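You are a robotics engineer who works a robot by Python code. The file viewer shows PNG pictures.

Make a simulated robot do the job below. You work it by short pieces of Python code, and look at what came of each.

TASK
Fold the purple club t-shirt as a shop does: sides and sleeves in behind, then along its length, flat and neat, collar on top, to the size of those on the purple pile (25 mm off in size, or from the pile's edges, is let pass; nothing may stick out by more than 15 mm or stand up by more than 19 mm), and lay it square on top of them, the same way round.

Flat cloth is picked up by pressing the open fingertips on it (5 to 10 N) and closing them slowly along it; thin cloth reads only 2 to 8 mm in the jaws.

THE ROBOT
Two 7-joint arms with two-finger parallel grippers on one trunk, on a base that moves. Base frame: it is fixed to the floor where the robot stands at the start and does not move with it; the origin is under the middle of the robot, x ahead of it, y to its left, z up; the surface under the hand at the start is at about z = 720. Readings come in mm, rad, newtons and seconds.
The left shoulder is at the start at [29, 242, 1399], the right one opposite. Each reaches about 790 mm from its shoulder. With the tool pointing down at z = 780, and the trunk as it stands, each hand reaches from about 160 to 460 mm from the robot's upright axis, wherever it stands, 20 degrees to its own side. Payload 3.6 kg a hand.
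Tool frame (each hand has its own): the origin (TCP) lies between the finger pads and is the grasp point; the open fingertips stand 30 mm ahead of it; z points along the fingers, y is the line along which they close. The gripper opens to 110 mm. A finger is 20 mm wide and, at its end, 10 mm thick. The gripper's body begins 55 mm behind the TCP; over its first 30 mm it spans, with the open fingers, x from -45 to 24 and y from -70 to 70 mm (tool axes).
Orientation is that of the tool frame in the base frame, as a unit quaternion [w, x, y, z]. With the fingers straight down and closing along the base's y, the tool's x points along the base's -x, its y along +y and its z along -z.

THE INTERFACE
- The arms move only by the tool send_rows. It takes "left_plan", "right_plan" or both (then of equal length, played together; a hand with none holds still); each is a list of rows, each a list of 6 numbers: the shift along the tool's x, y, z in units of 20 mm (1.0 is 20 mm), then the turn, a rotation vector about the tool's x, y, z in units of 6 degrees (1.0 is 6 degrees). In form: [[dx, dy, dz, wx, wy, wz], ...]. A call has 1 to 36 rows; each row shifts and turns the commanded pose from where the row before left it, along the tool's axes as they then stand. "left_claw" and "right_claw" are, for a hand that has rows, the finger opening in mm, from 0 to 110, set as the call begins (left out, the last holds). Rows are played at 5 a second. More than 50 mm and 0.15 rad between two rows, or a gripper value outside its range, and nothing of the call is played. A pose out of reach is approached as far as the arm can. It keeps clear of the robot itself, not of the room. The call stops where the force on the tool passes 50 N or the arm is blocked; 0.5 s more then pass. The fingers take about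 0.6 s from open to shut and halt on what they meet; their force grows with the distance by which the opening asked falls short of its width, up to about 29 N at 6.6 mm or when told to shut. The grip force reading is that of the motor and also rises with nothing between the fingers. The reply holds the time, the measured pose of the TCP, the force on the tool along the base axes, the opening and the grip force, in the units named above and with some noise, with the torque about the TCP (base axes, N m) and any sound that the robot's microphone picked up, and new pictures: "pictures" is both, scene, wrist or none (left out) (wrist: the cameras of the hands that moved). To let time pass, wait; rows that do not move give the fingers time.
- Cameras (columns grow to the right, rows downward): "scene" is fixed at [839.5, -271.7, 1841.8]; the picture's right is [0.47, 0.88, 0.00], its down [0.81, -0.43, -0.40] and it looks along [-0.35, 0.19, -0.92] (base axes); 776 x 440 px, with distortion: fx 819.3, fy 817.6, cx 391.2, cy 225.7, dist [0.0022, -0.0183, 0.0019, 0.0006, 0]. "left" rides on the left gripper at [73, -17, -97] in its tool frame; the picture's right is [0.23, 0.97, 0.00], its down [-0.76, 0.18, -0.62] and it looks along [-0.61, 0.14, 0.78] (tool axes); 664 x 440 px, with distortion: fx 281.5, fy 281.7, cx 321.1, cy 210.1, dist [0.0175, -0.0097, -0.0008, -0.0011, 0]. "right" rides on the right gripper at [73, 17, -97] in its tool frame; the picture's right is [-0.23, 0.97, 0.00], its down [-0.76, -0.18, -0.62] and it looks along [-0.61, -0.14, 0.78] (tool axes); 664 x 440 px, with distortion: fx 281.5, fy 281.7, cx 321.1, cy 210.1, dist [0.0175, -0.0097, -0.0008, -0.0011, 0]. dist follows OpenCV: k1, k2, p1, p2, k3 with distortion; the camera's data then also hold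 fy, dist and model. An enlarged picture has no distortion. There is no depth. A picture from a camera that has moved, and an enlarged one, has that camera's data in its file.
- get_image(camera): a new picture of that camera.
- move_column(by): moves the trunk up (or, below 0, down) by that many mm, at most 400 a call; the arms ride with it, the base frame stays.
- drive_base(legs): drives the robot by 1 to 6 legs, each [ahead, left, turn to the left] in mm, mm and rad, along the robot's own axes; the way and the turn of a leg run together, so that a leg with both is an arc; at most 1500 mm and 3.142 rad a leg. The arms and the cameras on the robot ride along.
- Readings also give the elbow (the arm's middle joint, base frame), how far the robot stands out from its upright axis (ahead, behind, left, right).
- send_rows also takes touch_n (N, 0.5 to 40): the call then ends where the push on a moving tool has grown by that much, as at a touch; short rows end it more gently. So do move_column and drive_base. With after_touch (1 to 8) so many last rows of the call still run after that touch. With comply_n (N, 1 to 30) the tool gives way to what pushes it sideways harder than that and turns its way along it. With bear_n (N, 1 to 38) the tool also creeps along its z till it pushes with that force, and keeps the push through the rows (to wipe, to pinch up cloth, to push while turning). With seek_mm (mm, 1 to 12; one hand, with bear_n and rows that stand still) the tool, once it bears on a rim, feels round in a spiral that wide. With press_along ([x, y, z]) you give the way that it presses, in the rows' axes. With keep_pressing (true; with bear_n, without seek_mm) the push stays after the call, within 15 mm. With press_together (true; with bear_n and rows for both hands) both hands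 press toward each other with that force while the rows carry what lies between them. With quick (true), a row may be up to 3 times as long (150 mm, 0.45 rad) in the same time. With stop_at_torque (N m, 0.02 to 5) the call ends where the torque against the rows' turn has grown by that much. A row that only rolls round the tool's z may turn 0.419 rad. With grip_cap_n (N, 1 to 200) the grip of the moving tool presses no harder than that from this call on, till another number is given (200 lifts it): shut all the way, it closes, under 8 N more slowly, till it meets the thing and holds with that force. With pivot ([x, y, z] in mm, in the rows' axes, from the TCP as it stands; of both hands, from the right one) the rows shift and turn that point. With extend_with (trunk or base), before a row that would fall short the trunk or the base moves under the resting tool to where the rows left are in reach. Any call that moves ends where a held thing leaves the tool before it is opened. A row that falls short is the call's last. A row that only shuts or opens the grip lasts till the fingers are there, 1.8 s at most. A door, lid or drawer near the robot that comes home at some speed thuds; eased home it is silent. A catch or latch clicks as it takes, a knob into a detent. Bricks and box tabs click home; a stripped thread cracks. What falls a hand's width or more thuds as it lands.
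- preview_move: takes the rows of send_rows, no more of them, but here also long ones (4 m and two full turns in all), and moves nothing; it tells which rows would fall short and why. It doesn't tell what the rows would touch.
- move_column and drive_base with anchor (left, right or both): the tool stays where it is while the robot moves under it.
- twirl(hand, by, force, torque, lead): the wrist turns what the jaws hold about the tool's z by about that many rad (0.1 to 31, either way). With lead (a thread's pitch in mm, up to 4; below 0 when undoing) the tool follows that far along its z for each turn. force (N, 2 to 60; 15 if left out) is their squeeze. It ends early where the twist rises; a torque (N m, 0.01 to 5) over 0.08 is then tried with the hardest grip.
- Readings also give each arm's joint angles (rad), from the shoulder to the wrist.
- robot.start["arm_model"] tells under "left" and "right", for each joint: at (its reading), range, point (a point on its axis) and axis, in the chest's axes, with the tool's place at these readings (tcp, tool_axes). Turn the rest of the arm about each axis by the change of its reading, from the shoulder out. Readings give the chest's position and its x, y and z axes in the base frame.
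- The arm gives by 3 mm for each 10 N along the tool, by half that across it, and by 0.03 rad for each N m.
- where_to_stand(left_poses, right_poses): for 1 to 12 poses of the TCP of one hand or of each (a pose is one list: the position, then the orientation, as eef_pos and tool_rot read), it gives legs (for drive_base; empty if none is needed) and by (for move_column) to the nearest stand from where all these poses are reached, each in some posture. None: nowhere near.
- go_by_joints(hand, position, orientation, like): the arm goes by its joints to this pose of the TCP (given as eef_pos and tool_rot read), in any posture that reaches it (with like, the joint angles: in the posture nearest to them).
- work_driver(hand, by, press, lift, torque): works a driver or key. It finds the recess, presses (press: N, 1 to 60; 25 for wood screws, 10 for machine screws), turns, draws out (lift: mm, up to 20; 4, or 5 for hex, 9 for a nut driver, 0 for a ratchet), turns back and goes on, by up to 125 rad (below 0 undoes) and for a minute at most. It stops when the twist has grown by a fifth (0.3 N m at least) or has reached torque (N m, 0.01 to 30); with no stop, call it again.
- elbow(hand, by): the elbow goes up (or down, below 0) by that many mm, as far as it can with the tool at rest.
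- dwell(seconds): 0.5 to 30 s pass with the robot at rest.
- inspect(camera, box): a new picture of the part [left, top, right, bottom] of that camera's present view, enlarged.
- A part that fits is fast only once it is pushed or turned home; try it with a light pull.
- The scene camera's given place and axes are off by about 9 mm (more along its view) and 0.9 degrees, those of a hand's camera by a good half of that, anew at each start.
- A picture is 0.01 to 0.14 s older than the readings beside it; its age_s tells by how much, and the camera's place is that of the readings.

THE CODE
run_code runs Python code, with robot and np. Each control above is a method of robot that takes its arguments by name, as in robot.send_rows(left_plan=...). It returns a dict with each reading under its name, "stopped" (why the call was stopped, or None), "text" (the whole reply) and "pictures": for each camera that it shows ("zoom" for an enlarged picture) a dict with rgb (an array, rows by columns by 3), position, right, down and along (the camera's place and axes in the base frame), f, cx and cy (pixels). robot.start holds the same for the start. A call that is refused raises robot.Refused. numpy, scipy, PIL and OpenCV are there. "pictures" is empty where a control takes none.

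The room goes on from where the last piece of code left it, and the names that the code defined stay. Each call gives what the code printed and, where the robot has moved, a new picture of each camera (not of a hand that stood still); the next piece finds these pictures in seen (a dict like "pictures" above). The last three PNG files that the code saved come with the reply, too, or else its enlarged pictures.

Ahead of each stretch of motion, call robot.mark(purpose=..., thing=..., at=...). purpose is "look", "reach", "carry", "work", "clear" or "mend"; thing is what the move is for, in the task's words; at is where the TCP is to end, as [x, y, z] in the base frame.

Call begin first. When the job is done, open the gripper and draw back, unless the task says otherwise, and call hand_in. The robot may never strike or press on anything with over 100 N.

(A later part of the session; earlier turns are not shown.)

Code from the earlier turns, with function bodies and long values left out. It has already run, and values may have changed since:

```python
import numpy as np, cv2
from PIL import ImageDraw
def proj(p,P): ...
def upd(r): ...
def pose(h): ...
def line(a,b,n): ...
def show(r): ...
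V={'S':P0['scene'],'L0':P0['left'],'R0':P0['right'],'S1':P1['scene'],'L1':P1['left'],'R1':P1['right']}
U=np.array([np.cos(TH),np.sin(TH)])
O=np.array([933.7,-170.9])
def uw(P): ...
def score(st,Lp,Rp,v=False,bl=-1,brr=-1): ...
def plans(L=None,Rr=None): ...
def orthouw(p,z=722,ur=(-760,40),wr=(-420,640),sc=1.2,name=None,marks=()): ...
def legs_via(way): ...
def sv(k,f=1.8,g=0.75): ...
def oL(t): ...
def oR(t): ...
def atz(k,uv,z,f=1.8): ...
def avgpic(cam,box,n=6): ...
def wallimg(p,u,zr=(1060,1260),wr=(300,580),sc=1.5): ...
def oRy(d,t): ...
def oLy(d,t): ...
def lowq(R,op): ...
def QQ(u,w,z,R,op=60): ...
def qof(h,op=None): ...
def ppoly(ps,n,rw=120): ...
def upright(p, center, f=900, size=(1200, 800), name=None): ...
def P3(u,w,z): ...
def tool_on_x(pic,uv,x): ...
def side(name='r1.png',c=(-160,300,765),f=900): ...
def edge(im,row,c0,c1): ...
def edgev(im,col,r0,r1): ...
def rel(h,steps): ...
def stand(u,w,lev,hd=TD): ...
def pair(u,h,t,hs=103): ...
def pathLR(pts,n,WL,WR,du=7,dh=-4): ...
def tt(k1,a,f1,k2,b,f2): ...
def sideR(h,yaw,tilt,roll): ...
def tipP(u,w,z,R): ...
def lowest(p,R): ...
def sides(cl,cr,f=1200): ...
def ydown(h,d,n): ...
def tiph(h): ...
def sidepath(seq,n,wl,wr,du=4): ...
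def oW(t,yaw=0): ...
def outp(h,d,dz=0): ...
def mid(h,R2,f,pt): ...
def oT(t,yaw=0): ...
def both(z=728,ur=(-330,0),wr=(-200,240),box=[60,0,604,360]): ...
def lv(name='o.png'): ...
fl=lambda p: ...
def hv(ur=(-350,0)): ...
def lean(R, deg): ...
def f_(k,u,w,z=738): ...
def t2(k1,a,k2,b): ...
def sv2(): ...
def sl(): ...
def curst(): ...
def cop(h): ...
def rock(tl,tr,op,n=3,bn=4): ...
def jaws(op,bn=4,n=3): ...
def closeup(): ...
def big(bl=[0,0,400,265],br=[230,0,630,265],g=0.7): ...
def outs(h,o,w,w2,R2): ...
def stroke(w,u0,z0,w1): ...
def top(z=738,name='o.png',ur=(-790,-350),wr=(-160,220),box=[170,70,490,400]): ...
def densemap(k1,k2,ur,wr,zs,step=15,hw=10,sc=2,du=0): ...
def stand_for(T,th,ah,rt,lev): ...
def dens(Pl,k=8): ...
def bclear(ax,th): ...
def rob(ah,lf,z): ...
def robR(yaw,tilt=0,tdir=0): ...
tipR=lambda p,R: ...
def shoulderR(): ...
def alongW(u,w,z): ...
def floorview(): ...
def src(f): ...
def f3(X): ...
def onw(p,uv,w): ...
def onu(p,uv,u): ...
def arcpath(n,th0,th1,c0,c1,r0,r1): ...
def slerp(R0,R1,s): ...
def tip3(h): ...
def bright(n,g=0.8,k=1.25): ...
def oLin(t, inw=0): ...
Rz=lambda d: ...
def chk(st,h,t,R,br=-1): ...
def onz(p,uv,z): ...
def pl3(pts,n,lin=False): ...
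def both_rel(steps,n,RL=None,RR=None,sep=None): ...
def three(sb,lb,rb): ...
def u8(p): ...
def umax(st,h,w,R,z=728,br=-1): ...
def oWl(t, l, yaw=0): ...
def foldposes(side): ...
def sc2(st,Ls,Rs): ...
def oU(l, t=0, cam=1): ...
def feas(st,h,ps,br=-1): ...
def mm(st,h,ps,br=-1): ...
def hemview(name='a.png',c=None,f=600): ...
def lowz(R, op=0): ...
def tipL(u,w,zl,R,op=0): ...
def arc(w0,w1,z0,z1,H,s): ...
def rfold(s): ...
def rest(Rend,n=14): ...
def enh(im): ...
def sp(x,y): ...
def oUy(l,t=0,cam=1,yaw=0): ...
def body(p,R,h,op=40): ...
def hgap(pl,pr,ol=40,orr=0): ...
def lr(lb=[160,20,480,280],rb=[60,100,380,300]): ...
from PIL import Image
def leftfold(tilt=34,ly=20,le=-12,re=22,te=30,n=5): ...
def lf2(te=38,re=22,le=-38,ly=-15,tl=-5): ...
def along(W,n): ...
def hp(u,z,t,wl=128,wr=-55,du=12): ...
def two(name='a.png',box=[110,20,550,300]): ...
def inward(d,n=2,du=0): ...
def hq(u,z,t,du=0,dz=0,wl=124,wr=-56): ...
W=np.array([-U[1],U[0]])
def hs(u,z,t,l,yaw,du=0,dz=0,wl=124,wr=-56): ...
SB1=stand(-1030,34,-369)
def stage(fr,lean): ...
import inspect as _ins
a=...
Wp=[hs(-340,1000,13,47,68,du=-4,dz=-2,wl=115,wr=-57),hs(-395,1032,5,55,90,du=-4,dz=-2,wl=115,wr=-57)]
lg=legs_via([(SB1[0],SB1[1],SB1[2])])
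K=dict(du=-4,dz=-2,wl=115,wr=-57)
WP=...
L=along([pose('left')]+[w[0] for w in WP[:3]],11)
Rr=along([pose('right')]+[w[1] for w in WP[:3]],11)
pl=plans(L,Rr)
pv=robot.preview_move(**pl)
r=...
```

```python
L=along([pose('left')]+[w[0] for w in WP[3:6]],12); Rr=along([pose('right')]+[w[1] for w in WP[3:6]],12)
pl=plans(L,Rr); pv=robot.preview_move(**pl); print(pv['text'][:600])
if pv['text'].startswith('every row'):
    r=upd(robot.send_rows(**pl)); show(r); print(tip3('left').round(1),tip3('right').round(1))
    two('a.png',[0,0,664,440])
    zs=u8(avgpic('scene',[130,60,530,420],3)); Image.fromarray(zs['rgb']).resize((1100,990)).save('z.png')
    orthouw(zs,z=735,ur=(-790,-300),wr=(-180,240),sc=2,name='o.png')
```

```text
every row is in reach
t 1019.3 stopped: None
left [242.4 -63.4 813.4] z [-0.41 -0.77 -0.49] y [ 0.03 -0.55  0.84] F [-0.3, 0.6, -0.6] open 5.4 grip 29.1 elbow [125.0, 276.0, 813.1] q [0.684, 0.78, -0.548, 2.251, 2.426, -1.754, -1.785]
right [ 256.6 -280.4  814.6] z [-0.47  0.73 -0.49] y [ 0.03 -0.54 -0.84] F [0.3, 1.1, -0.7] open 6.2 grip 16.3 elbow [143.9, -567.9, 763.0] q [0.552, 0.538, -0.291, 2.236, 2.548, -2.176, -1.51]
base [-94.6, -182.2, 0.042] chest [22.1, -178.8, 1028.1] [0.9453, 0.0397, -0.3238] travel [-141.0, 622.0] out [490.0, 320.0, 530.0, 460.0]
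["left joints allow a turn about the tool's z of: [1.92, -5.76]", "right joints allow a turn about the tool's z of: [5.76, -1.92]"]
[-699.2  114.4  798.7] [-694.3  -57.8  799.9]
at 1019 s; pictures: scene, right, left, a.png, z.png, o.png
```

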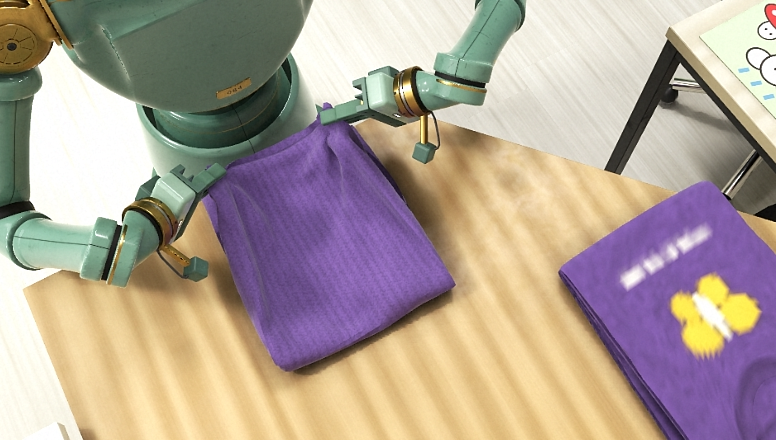

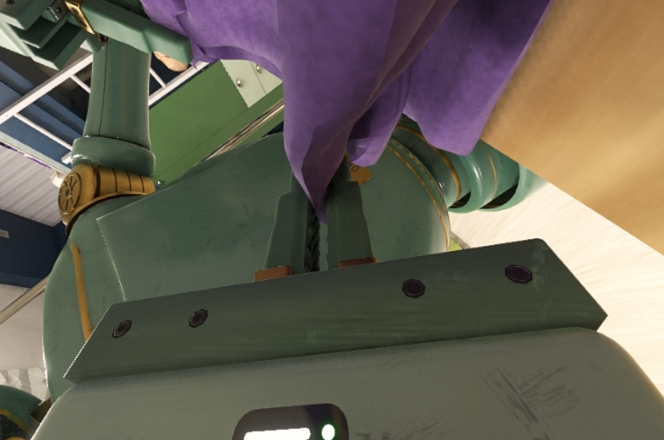

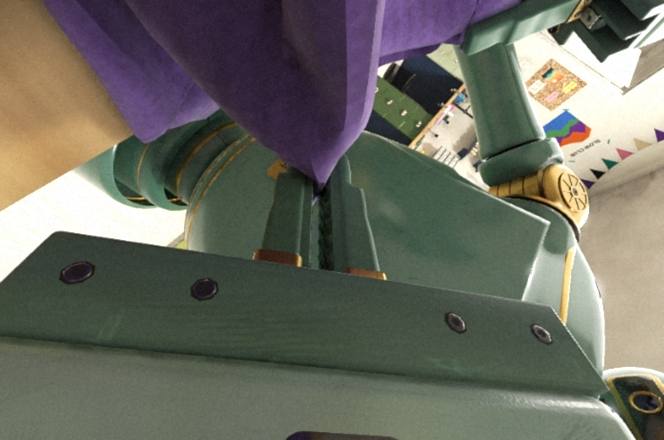

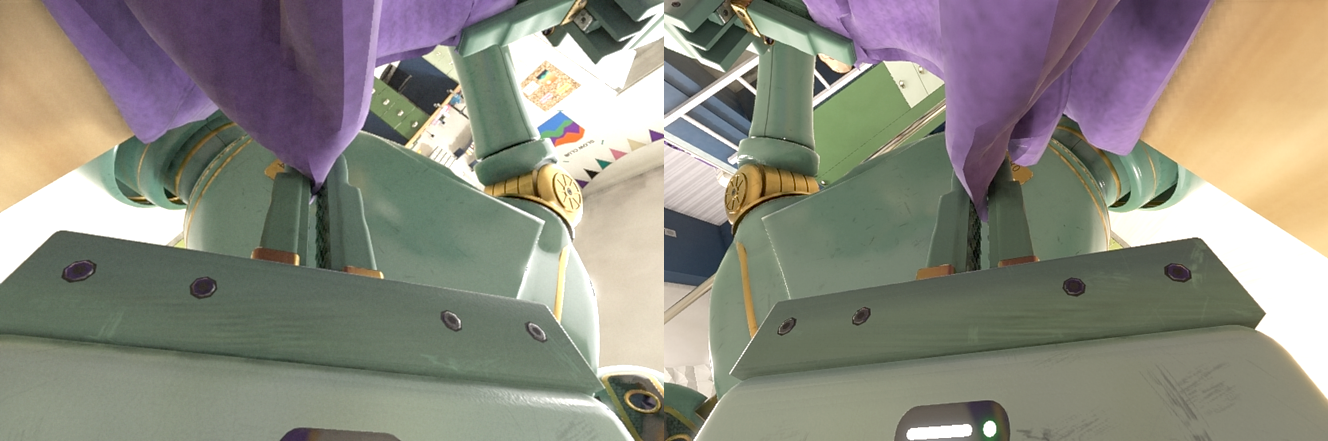

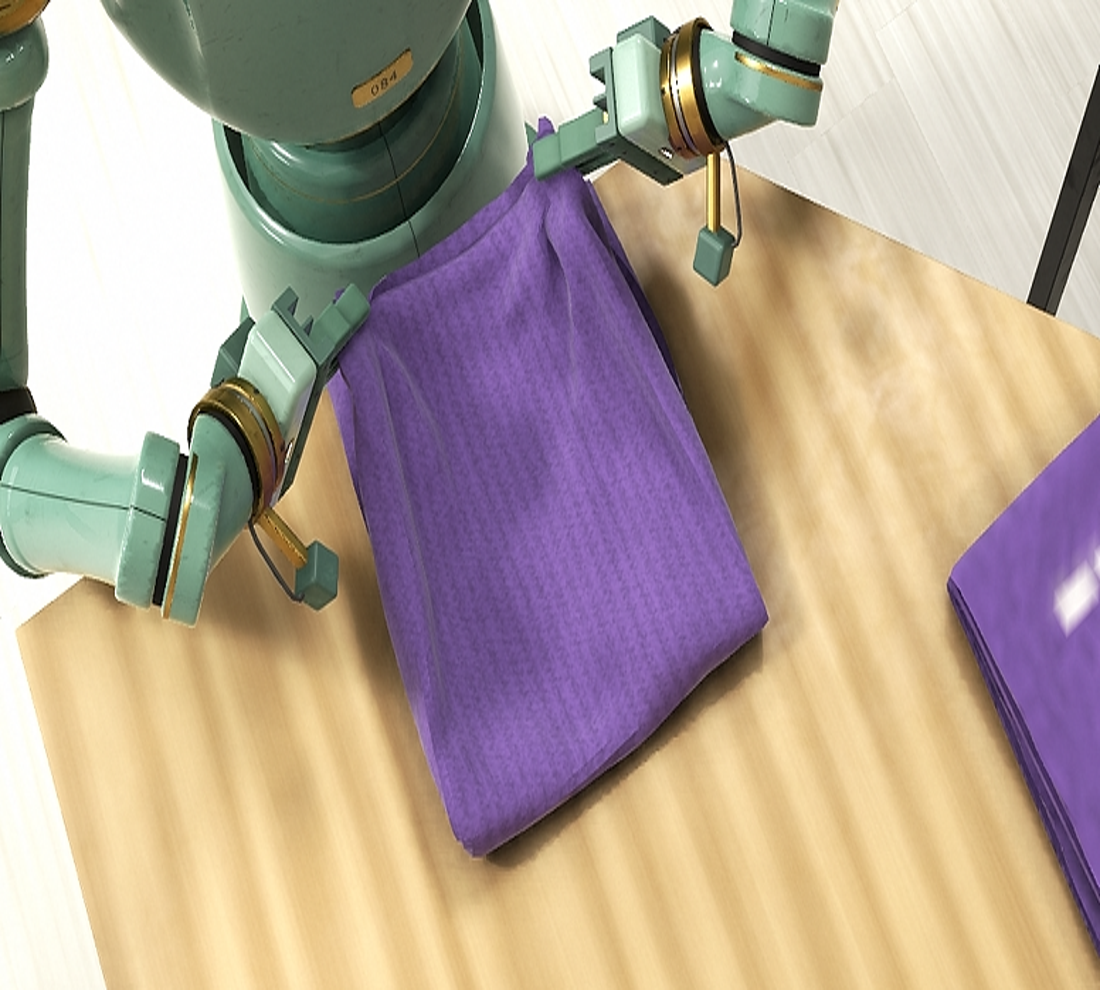

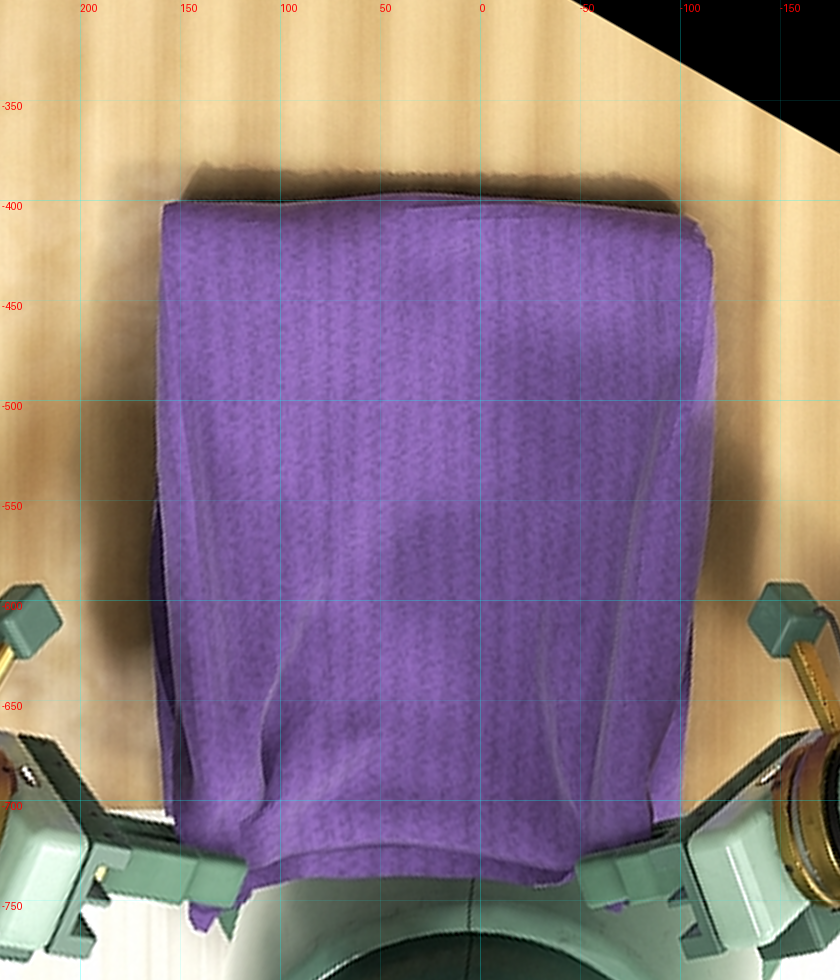

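```python
E=hs(-712,762,-25,56,180,du=-3,dz=-2,wl=119,wr=-54)
L=line(pose('left'),E[0],5); Rr=line(pose('right'),E[1],5)
print(lowest(*E[0]),lowest(*E[1]))
pl=plans(L,Rr); pv=robot.preview_move(**pl); print(pv['text'][:600])
if pv['text'].startswith('every row'):
    r=upd(robot.send_rows(**pl)); show(r); print(tip3('left').round(1),tip3('right').round(1))
    two('a.png',[0,0,664,440])
    zs=u8(avgpic('scene',[130,60,530,420],3))
    orthouw(zs,z=738,ur=(-790,-300),wr=(-180,240),sc=2,name='o.png')
```

```text
[[-657.0, 214.0, 739.0], [-645.0, 236.0, 755.0]] [[-654.0, -149.0, 741.0], [-642.0, -171.0, 757.0]]
every row is in reach
t 1020.9 stopped: None
left [225.5 -60.  774.6] z [-0.4  -0.77 -0.5 ] y [ 0.02 -0.55  0.83] F [-0.3, 0.7, -0.5] open 5.4 grip 28.8 elbow [93.7, 276.9, 802.2] q [0.539, 0.787, -0.532, 2.255, 2.325, -1.735, -1.89]
right [ 237.7 -277.   776.9] z [-0.46  0.73 -0.51] y [ 0.03 -0.56 -0.83] F [0.4, 0.9, -0.5] open 6.2 grip 16.0 elbow [108.0, -560.8, 748.8] q [0.414, 0.506, -0.283, 2.255, 2.433, -2.192, -1.585]
base [-94.6, -182.2, 0.042] chest [22.1, -178.8, 1028.1] [0.9453, 0.0397, -0.3239] travel [-141.0, 622.0] out [470.0, 320.0, 530.0, 450.0]
["left joints allow a turn about the tool's z of: [1.92, -5.934]", "right joints allow a turn about the tool's z of: [5.934, -1.92]"]
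[-715.7  118.5  759.6] [-712.6  -53.8  761.6]
at 1021 s; pictures: scene, right, left, a.png, o.png
```

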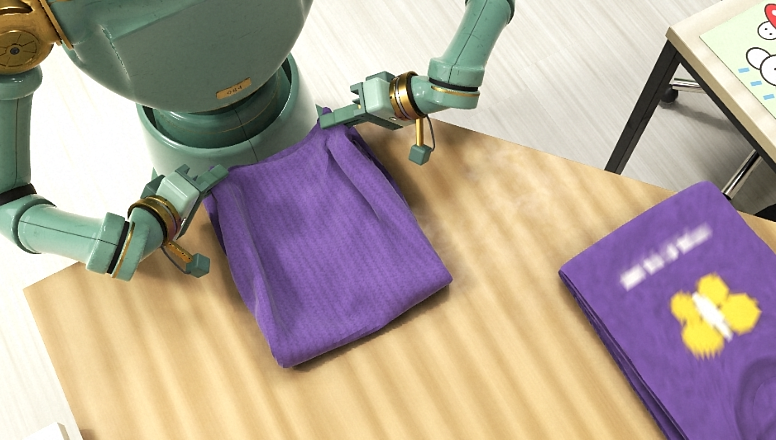

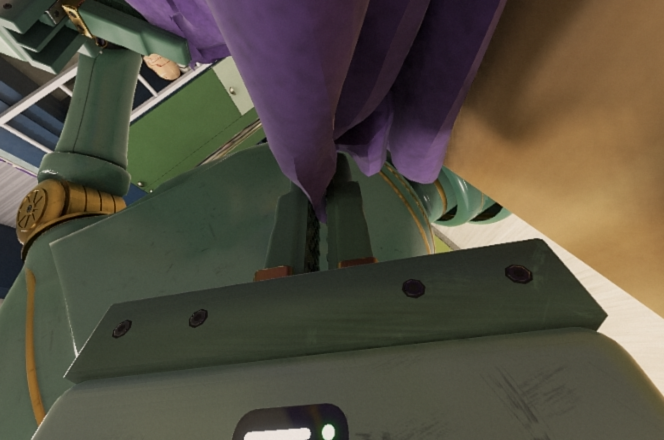

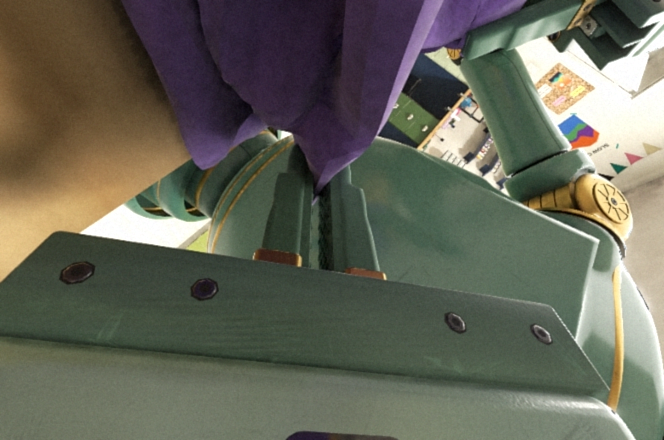

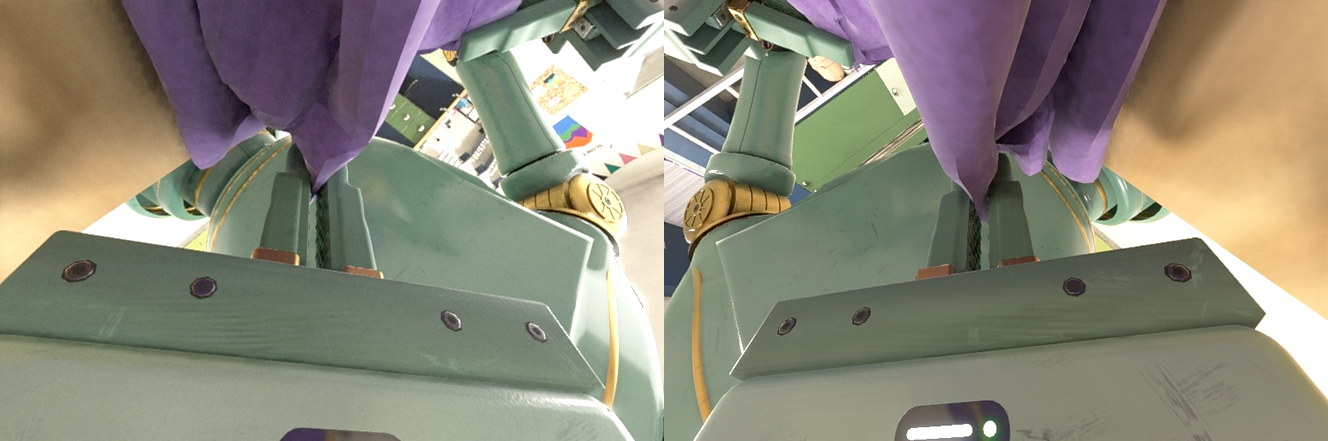

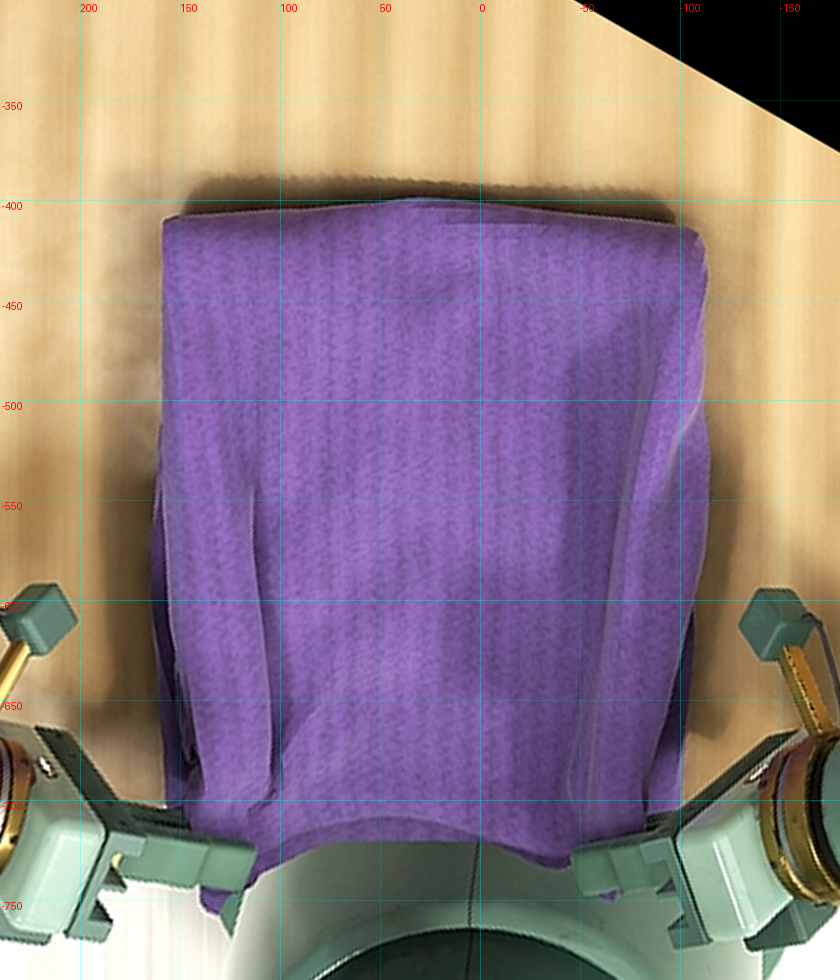

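```python
st=[(0,0,0),(0,3,0),(0,8,0),(0,12,0),(0,14,0),(0,14,1),(0,12,4),(0,8,6)]
pl=dict(left_plan=rel('left',st),right_plan=rel('right',[(a,-b,c) for a,b,c in st]))
pv=robot.preview_move(**pl); print(pv['text'][:600])
if pv['text'].startswith('every row'):
    robot.mark(purpose="clear",thing="purple club t-shirt: let go of the hem",at=[float(x) for x in pose('left')[0]+np.r_[71*W[:2],11]])
    r=upd(robot.send_rows(**pl,left_claw=24,right_claw=24)); show(r); print(tip3('left').round(1),tip3('right').round(1))
    two('a.png',[0,0,664,440])
    zs=u8(avgpic('scene',[130,60,530,420],3)); V['s']=zs; Image.fromarray(zs['rgb']).resize((1100,990)).save('z.png')
    orthouw(zs,z=738,ur=(-790,-300),wr=(-180,240),sc=2,name='o.png')
```

```text
every row is in reach
t 1027.9 stopped: None
left [222.2  10.9 786.2] z [-0.39 -0.77 -0.5 ] y [ 0.03 -0.55  0.83] F [-0.4, 0.4, -0.6] open 24.5 grip 0.0 elbow [62.0, 324.8, 851.1] q [0.415, 1.012, -0.351, 2.241, 2.536, -1.749, -2.063]
right [ 240.9 -348.4  788.1] z [-0.46  0.73 -0.51] y [ 0.03 -0.56 -0.83] F [0.0, 1.2, -0.7] open 24.3 grip 0.0 elbow [90.1, -618.0, 782.0] q [0.339, 0.705, -0.108, 2.239, 2.646, -2.211, -1.691]
base [-94.6, -182.2, 0.042] chest [22.3, -178.8, 1027.4] [0.945, 0.0397, -0.3247] travel [-141.0, 622.0] out [470.0, 320.0, 580.0, 520.0]
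["left joints allow a turn about the tool's z of: [1.571, -5.585]", "right joints allow a turn about the tool's z of: [5.411, -1.571]"]
[-715.8  189.4  771.1] [-712.5 -125.3  772.8]
at 1028 s; pictures: scene, right, left, a.png, z.png, o.png
```

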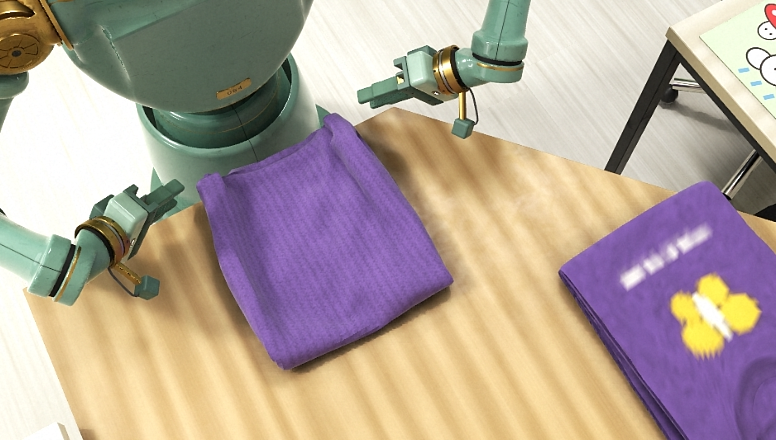

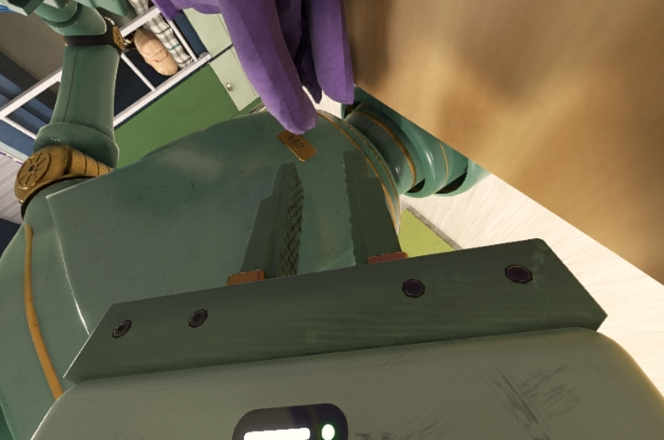

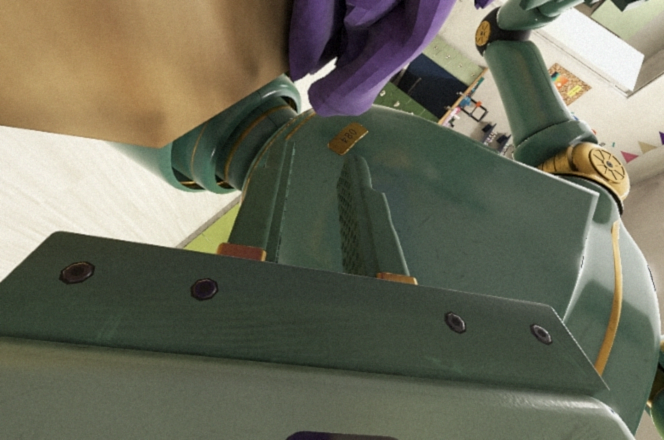

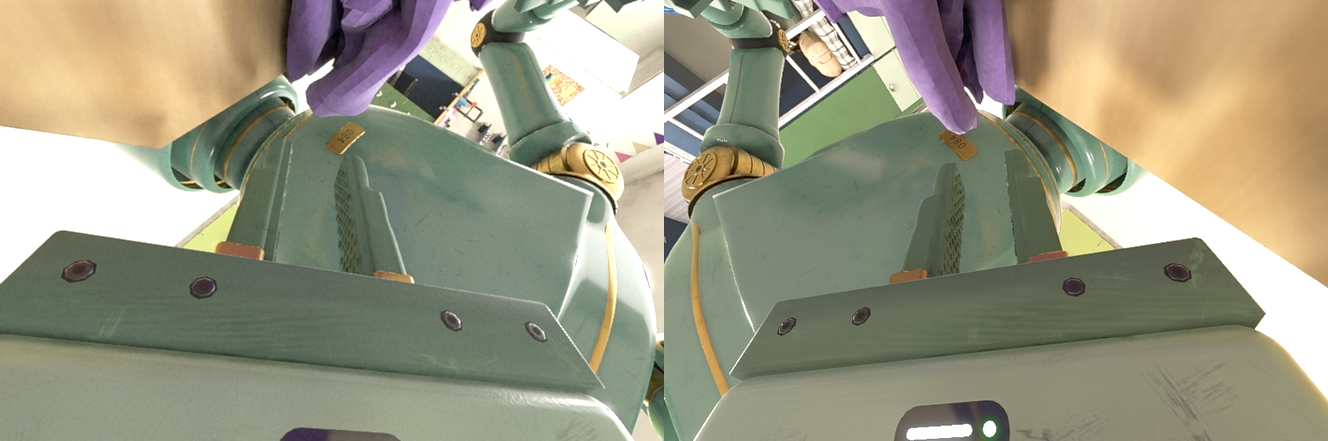

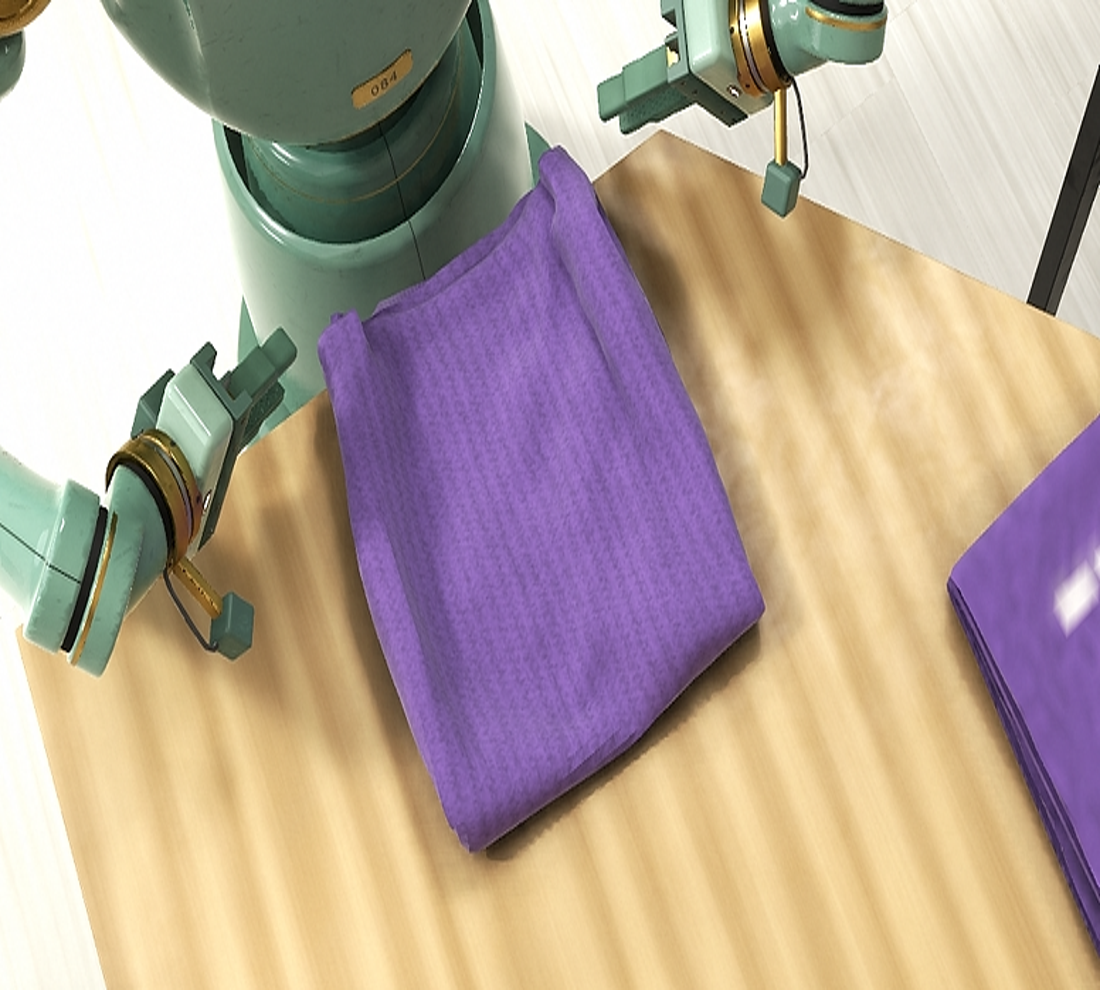

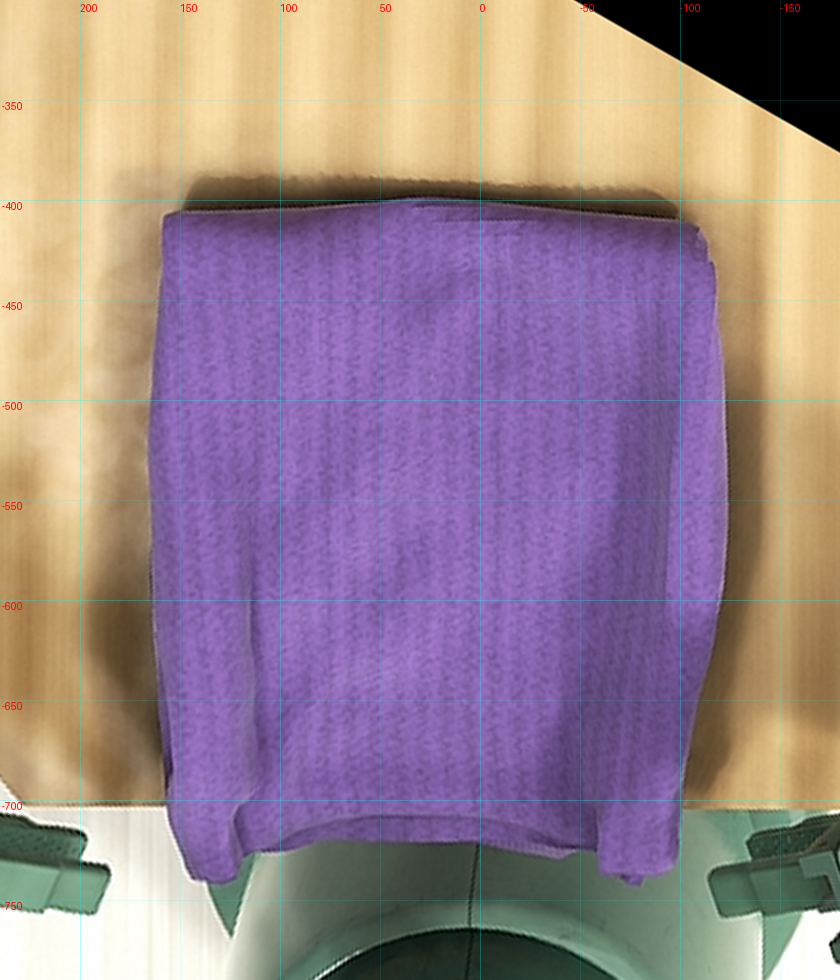

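```python
V['l']=u8(avgpic('left',[250,0,520,180],4)); V['r']=u8(avgpic('right',[130,0,400,180],4))
a=upright(V['l']) ; print(type(a))
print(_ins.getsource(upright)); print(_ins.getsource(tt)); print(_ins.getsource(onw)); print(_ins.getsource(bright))
Image.fromarray(np.hstack([V['l']['rgb'],V['r']['rgb']])).save('a.png'); bright('a.png',0.7,1.3)
print(V['l']['rgb'].shape)
```

```text
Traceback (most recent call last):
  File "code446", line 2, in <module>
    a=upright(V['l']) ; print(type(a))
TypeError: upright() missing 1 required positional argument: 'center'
at 1028 s; pictures: 2191_zoom.png, 2192_zoom.png, 2193_zoom.png
```

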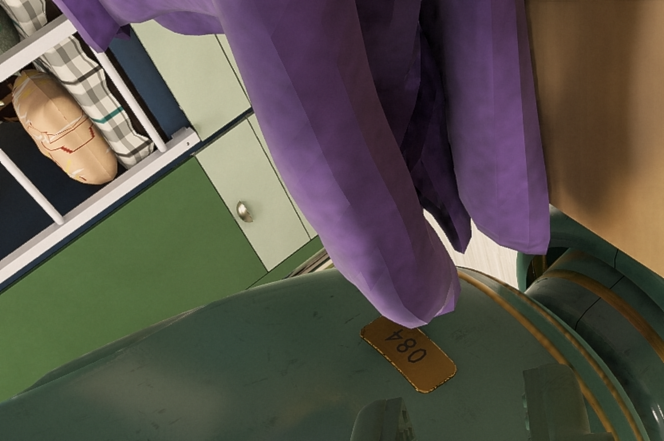

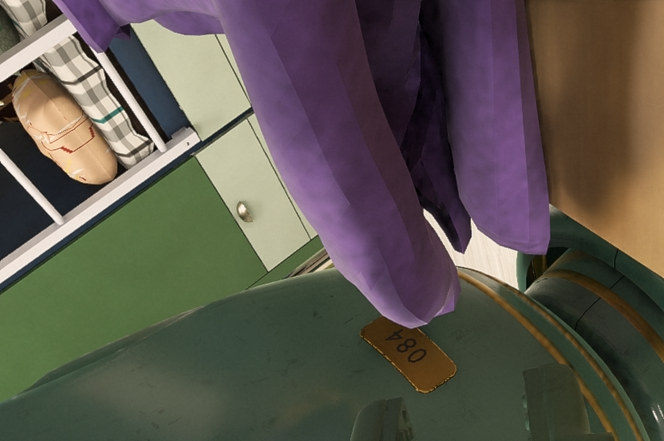

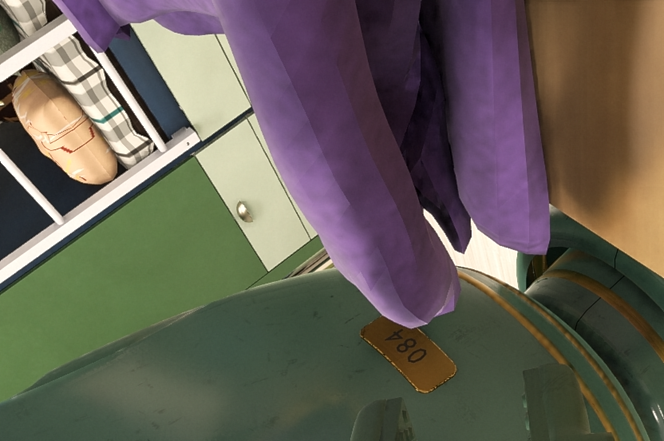

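```python
def sidev(p,w,ur=(-780,-560),zr=(700,810),sc=4,name=None):
    us=np.arange(ur[0],ur[1],1/sc); zs_=np.arange(zr[1],zr[0],-1/sc)
    A,Z=np.meshgrid(us,zs_); XY=O+A.reshape(-1,1)*U+w*W
    uv=proj(p,np.c_[XY,Z.reshape(-1)]).astype(np.float32)
    im=cv2.remap(p['rgb'],uv[:,0].reshape(A.shape),uv[:,1].reshape(A.shape),cv2.INTER_CUBIC)
    im=(255*(im/255.)**0.7).astype(np.uint8)
    I=Image.fromarray(im); D=ImageDraw.Draw(I,'RGBA')
    for x in range(int(np.ceil(ur[0]/20)*20),ur[1],20):
        c=(x-ur[0])*sc; D.line([(c,0),(c,I.height)],fill=(0,255,255,50)); D.text((c,2),str(x),fill=(255,255,0,255))
    for z in range(zr[0],zr[1],10):
        r_=(zr[1]-z)*sc; D.line([(0,r_),(I.width,r_)],fill=(0,255,255,50)); D.text((2,r_),str(z),fill=(255,255,0,255))
    if name: I.save(name)
    return np.array(I)
print(np.r_[uw(V['l']['position']),V['l']['position'][2]],np.r_[uw(V['r']['position']),V['r']['position'][2]])
Image.fromarray(np.vstack([sidev(V['l'],148),sidev(V['r'],-97)])).save('a.png')
```

```text
[-600.77051942  266.3633612   804.1631705 ] [-587.79308527 -204.58287794  806.76719536]
at 1028 s; pictures: a.png
```

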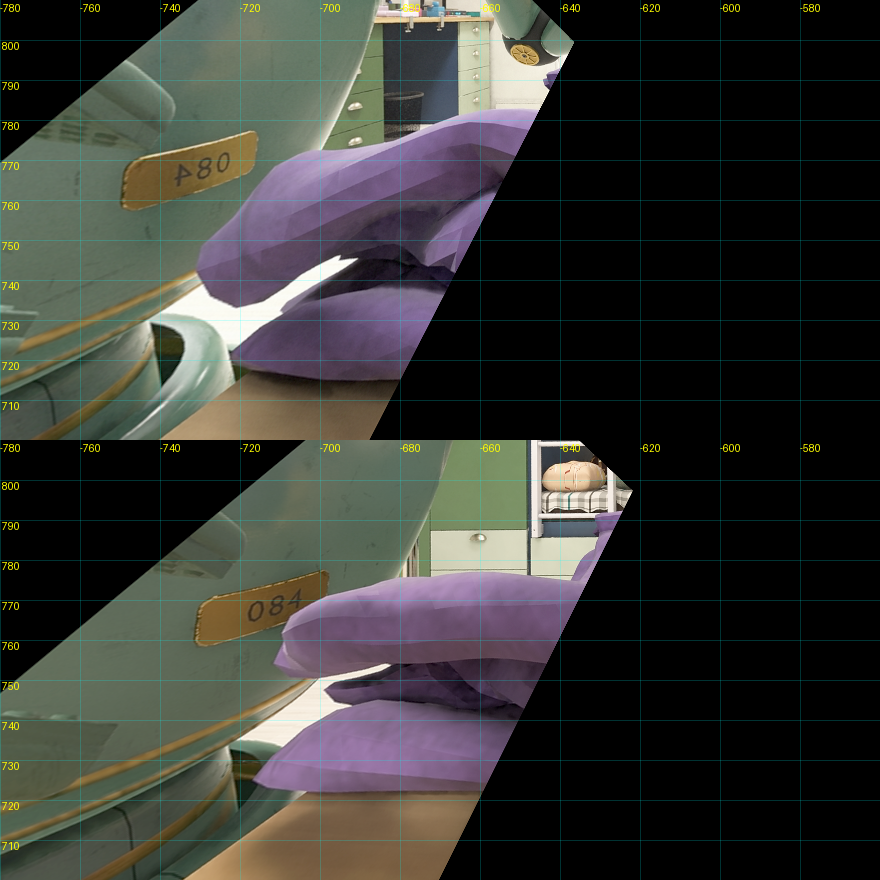

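```python
import linecache,re
keys=sorted([k for k in linecache.cache if str(k).startswith('code')],key=lambda k:int(k[4:]))
print(len(keys),keys[0],keys[-1])
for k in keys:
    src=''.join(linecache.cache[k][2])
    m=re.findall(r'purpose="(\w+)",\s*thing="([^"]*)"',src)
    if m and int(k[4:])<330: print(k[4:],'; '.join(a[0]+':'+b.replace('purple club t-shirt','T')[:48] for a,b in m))
```

```text
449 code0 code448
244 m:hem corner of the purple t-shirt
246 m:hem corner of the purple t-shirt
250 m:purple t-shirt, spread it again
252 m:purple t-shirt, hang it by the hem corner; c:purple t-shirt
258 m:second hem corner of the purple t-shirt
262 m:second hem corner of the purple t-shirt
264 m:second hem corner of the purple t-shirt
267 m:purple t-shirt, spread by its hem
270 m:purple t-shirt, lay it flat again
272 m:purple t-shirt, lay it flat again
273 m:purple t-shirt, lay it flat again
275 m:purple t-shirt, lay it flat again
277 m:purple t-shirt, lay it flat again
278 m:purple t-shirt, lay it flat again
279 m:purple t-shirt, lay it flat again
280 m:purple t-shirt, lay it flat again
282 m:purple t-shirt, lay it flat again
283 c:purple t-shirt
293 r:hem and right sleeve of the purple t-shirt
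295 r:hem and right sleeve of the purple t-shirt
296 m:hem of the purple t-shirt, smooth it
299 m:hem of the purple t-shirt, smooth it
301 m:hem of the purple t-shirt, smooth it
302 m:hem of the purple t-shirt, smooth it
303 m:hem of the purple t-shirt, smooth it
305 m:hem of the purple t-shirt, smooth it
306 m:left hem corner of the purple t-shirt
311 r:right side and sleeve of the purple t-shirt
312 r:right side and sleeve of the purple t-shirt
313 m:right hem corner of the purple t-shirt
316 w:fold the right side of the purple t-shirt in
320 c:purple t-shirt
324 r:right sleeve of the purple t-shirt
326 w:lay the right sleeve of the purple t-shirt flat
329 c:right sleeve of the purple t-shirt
at 1028 s; pictures: none, as the robot has not moved
```

```python
def fg(u,z,t,wl=121,wr=-63,du=-4,dz=-2): return tipP(u+du,wl,z+dz,oL(t)),tipP(u,wr,z,oR(t))
path=[fg(-790,745,85),fg(-690,748,85),fg(-690,735,85),fg(-670,820,65),fg(-620,920,45),fg(-560,1020,25),fg(-520,1110,15)]
for u in (-1130,-1160,-1190,-1220,-1250):
    print(u,[round(score(stand(u,29,lev),[p[0] for p in path],[p[1] for p in path]),2) for lev in (-370,-320,-280,-240,-200,-150)],
      [round(score(stand(u,29,lev),[p[0] for p in path[:4]],[p[1] for p in path[:4]]),2) for lev in (-370,-320,-280,-240,-200,-150)])
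```

```text
-1130 [-9, -9, -0.75, -0.42, -0.13, 0.77] [-9, -9, -0.75, -0.42, -0.13, 0.77]
-1160 [-9, -9, -0.86, 0.22, 0.62, 0.77] [-9, -9, -0.86, 0.22, 0.62, 0.77]
-1190 [-9, -9, 0.3, 0.59, 0.77, 0.77] [-9, -9, 0.3, 0.59, 0.77, 0.77]
-1220 [-9, -9, 0.06, 0.13, 0.1, -9] [-9, -9, 0.73, 0.77, 0.77, 0.77]
-1250 [-9, -9, -9, -9, -9, -9] [-9, 0.55, 0.77, 0.77, 0.77, 0.56]
at 1028 s; pictures: none, as the robot has not moved
```

```python
B=stand(-1190,29,-190)
G0=fg(-795,752,85)
robot.mark(purpose="reach",thing="purple club t-shirt: open end of the folded packet",at=[float(x) for x in fg(-690,745,85)[0][0]])
lg=legs_via([(B[0],B[1],B[2])]); print(lg)
r=upd(robot.drive_base(legs=lg)); print(r['stopped'])
r=upd(robot.move_column(by=B[3]-curst()[3])); show(r); print(tip3('left').round(1),tip3('right').round(1))
mid=(tipP(-800,190,870,slerp(pose('left')[1],G0[0][1],0.55)),tipP(-796,-130,872,slerp(pose('right')[1],G0[1][1],0.55)))
L=ppoly([pose('left'),mid[0],G0[0]],22); Rr=ppoly([pose('right'),mid[1],G0[1]],22)
print(min(hgap(a,b,80,80) for a,b in zip(L,Rr)))
for a,b in list(zip(L,Rr))[::3]: print(lowest(*a)[0],lowest(*b)[0])
pl=plans(L,Rr); pv=robot.preview_move(**pl); print(pv['text'][:800])
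```

```text
chest gaps [165, 181, 197, 213, 230, 246, 262, 278, 294, 311]
[[-162.1555128704729, -3.7292867717744618, 0.0007605666738610753]]
None
t 1032.5 stopped: None
left [ 60.    1.1 967.4] z [-0.39 -0.77 -0.5 ] y [ 0.03 -0.55  0.83] F [-0.3, 0.5, -0.4] open 24.5 grip 0.0 elbow [-112.1, 298.0, 1036.9] q [0.536, 0.946, -0.583, 1.981, 2.611, -1.819, -2.087]
right [  80.3 -358.1  969.6] z [-0.46  0.73 -0.51] y [ 0.03 -0.56 -0.83] F [0.1, 1.3, -0.9] open 24.3 grip 0.0 elbow [-67.1, -662.1, 1026.1] q [0.527, 0.895, -0.538, 1.972, 2.609, -1.885, -2.025]
base [-257.8, -197.0, 0.046] chest [-209.9, -192.0, 1209.6] [0.9908, 0.0432, -0.1285] travel [-323.0, 440.0] out [470.0, 300.0, 560.0, 550.0]
[-878.3  186.6  952.4] [-873.5 -128.1  954.4]
94.10632284814874
[-821.0, 283.0, 927.0] [-816.0, -224.0, 930.0]
[-826.0, 290.0, 909.0] [-821.0, -231.0, 912.0]
[-834.0, 294.0, 884.0] [-829.0, -235.0, 887.0]
[-843.0, 291.0, 854.0] [-838.0, -232.0, 857.0]
[-903.0, 218.0, 812.0] [-899.0, -159.0, 814.0]
[-904.0, 158.0, 759.0] [-900.0, -99.0, 761.0]
[-898.0, 109.0, 716.0] [-894.0, -50.0, 718.0]
[-890.0, 76.0, 688.0] [-886.0, -18.0, 690.0]
every row is in reach
at 1033 s; pictures: scene, right, left
```

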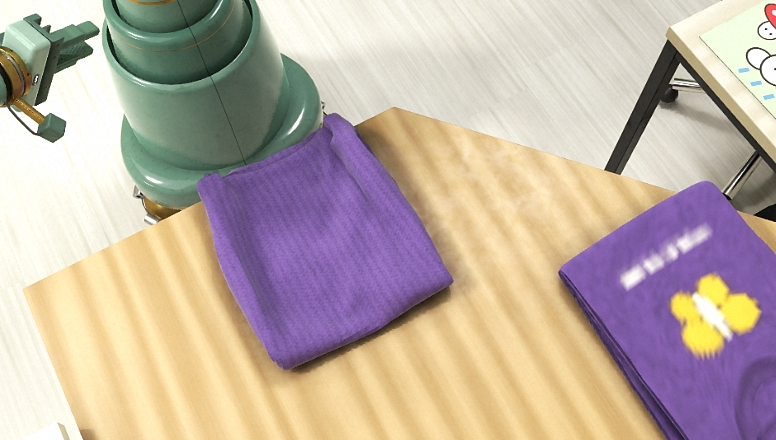

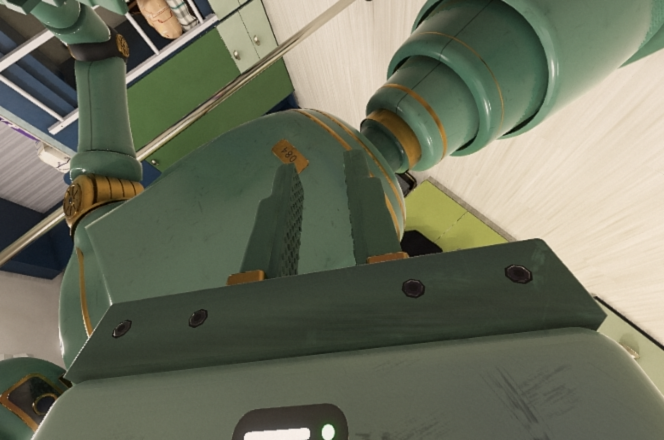

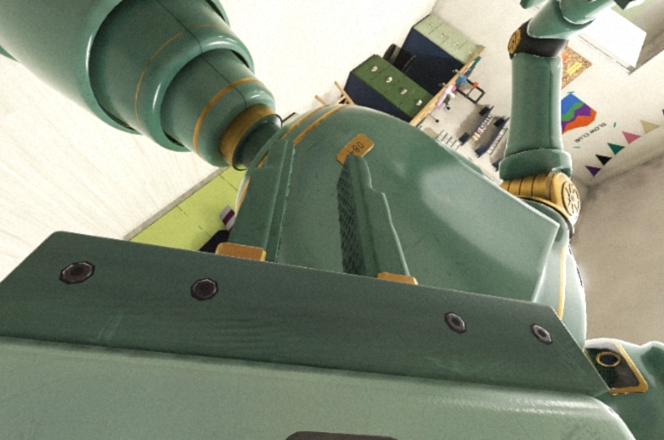

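```python
r=upd(robot.send_rows(**pl,left_claw=90,right_claw=90)); show(r); print(tip3('left').round(1),tip3('right').round(1))
V['l']=u8(avgpic('left',[170,0,520,230],4)); V['r']=u8(avgpic('right',[130,0,480,230],4))
V['L']=upright(V['l'],P3(-700,60,745),f=900,size=(1200,500)); V['R']=upright(V['r'],P3(-700,0,745),f=900,size=(1200,500))
Image.fromarray(np.vstack([V['L']['rgb'],V['R']['rgb']])).save('a.png')
```

```text
t 1037.4 stopped: None
left [100.9 -85.1 753.5] z [ 1.    0.05 -0.09] y [ 0.09 -0.    1.  ] F [0.3, -0.1, -0.5] open 89.4 grip 0.1 elbow [-310.0, 22.9, 915.0] q [-0.316, -0.031, -0.452, 1.529, 0.632, 0.682, -2.663]
right [ 112.2 -269.3  754.6] z [ 1.    0.04 -0.08] y [-0.08 -0.   -1.  ] F [-1.1, 0.1, 0.2] open 89.8 grip 0.1 elbow [-282.9, -423.9, 910.9] q [-0.284, 0.002, -0.504, 1.52, 0.712, 0.731, -2.731]
base [-257.8, -197.0, 0.046] chest [-210.6, -192.3, 1209.5] [0.9909, 0.0432, -0.1278] travel [-323.0, 440.0] out [400.0, 300.0, 300.0, 300.0]
["left joints allow a turn about the tool's z of: [0.175, -6.109]", "right joints allow a turn about the tool's z of: [6.283, -0.175]"]
[-798.5  121.4  750.8] [-795.1  -63.3  752.1]
at 1037 s; pictures: scene, right, left, a.png
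```

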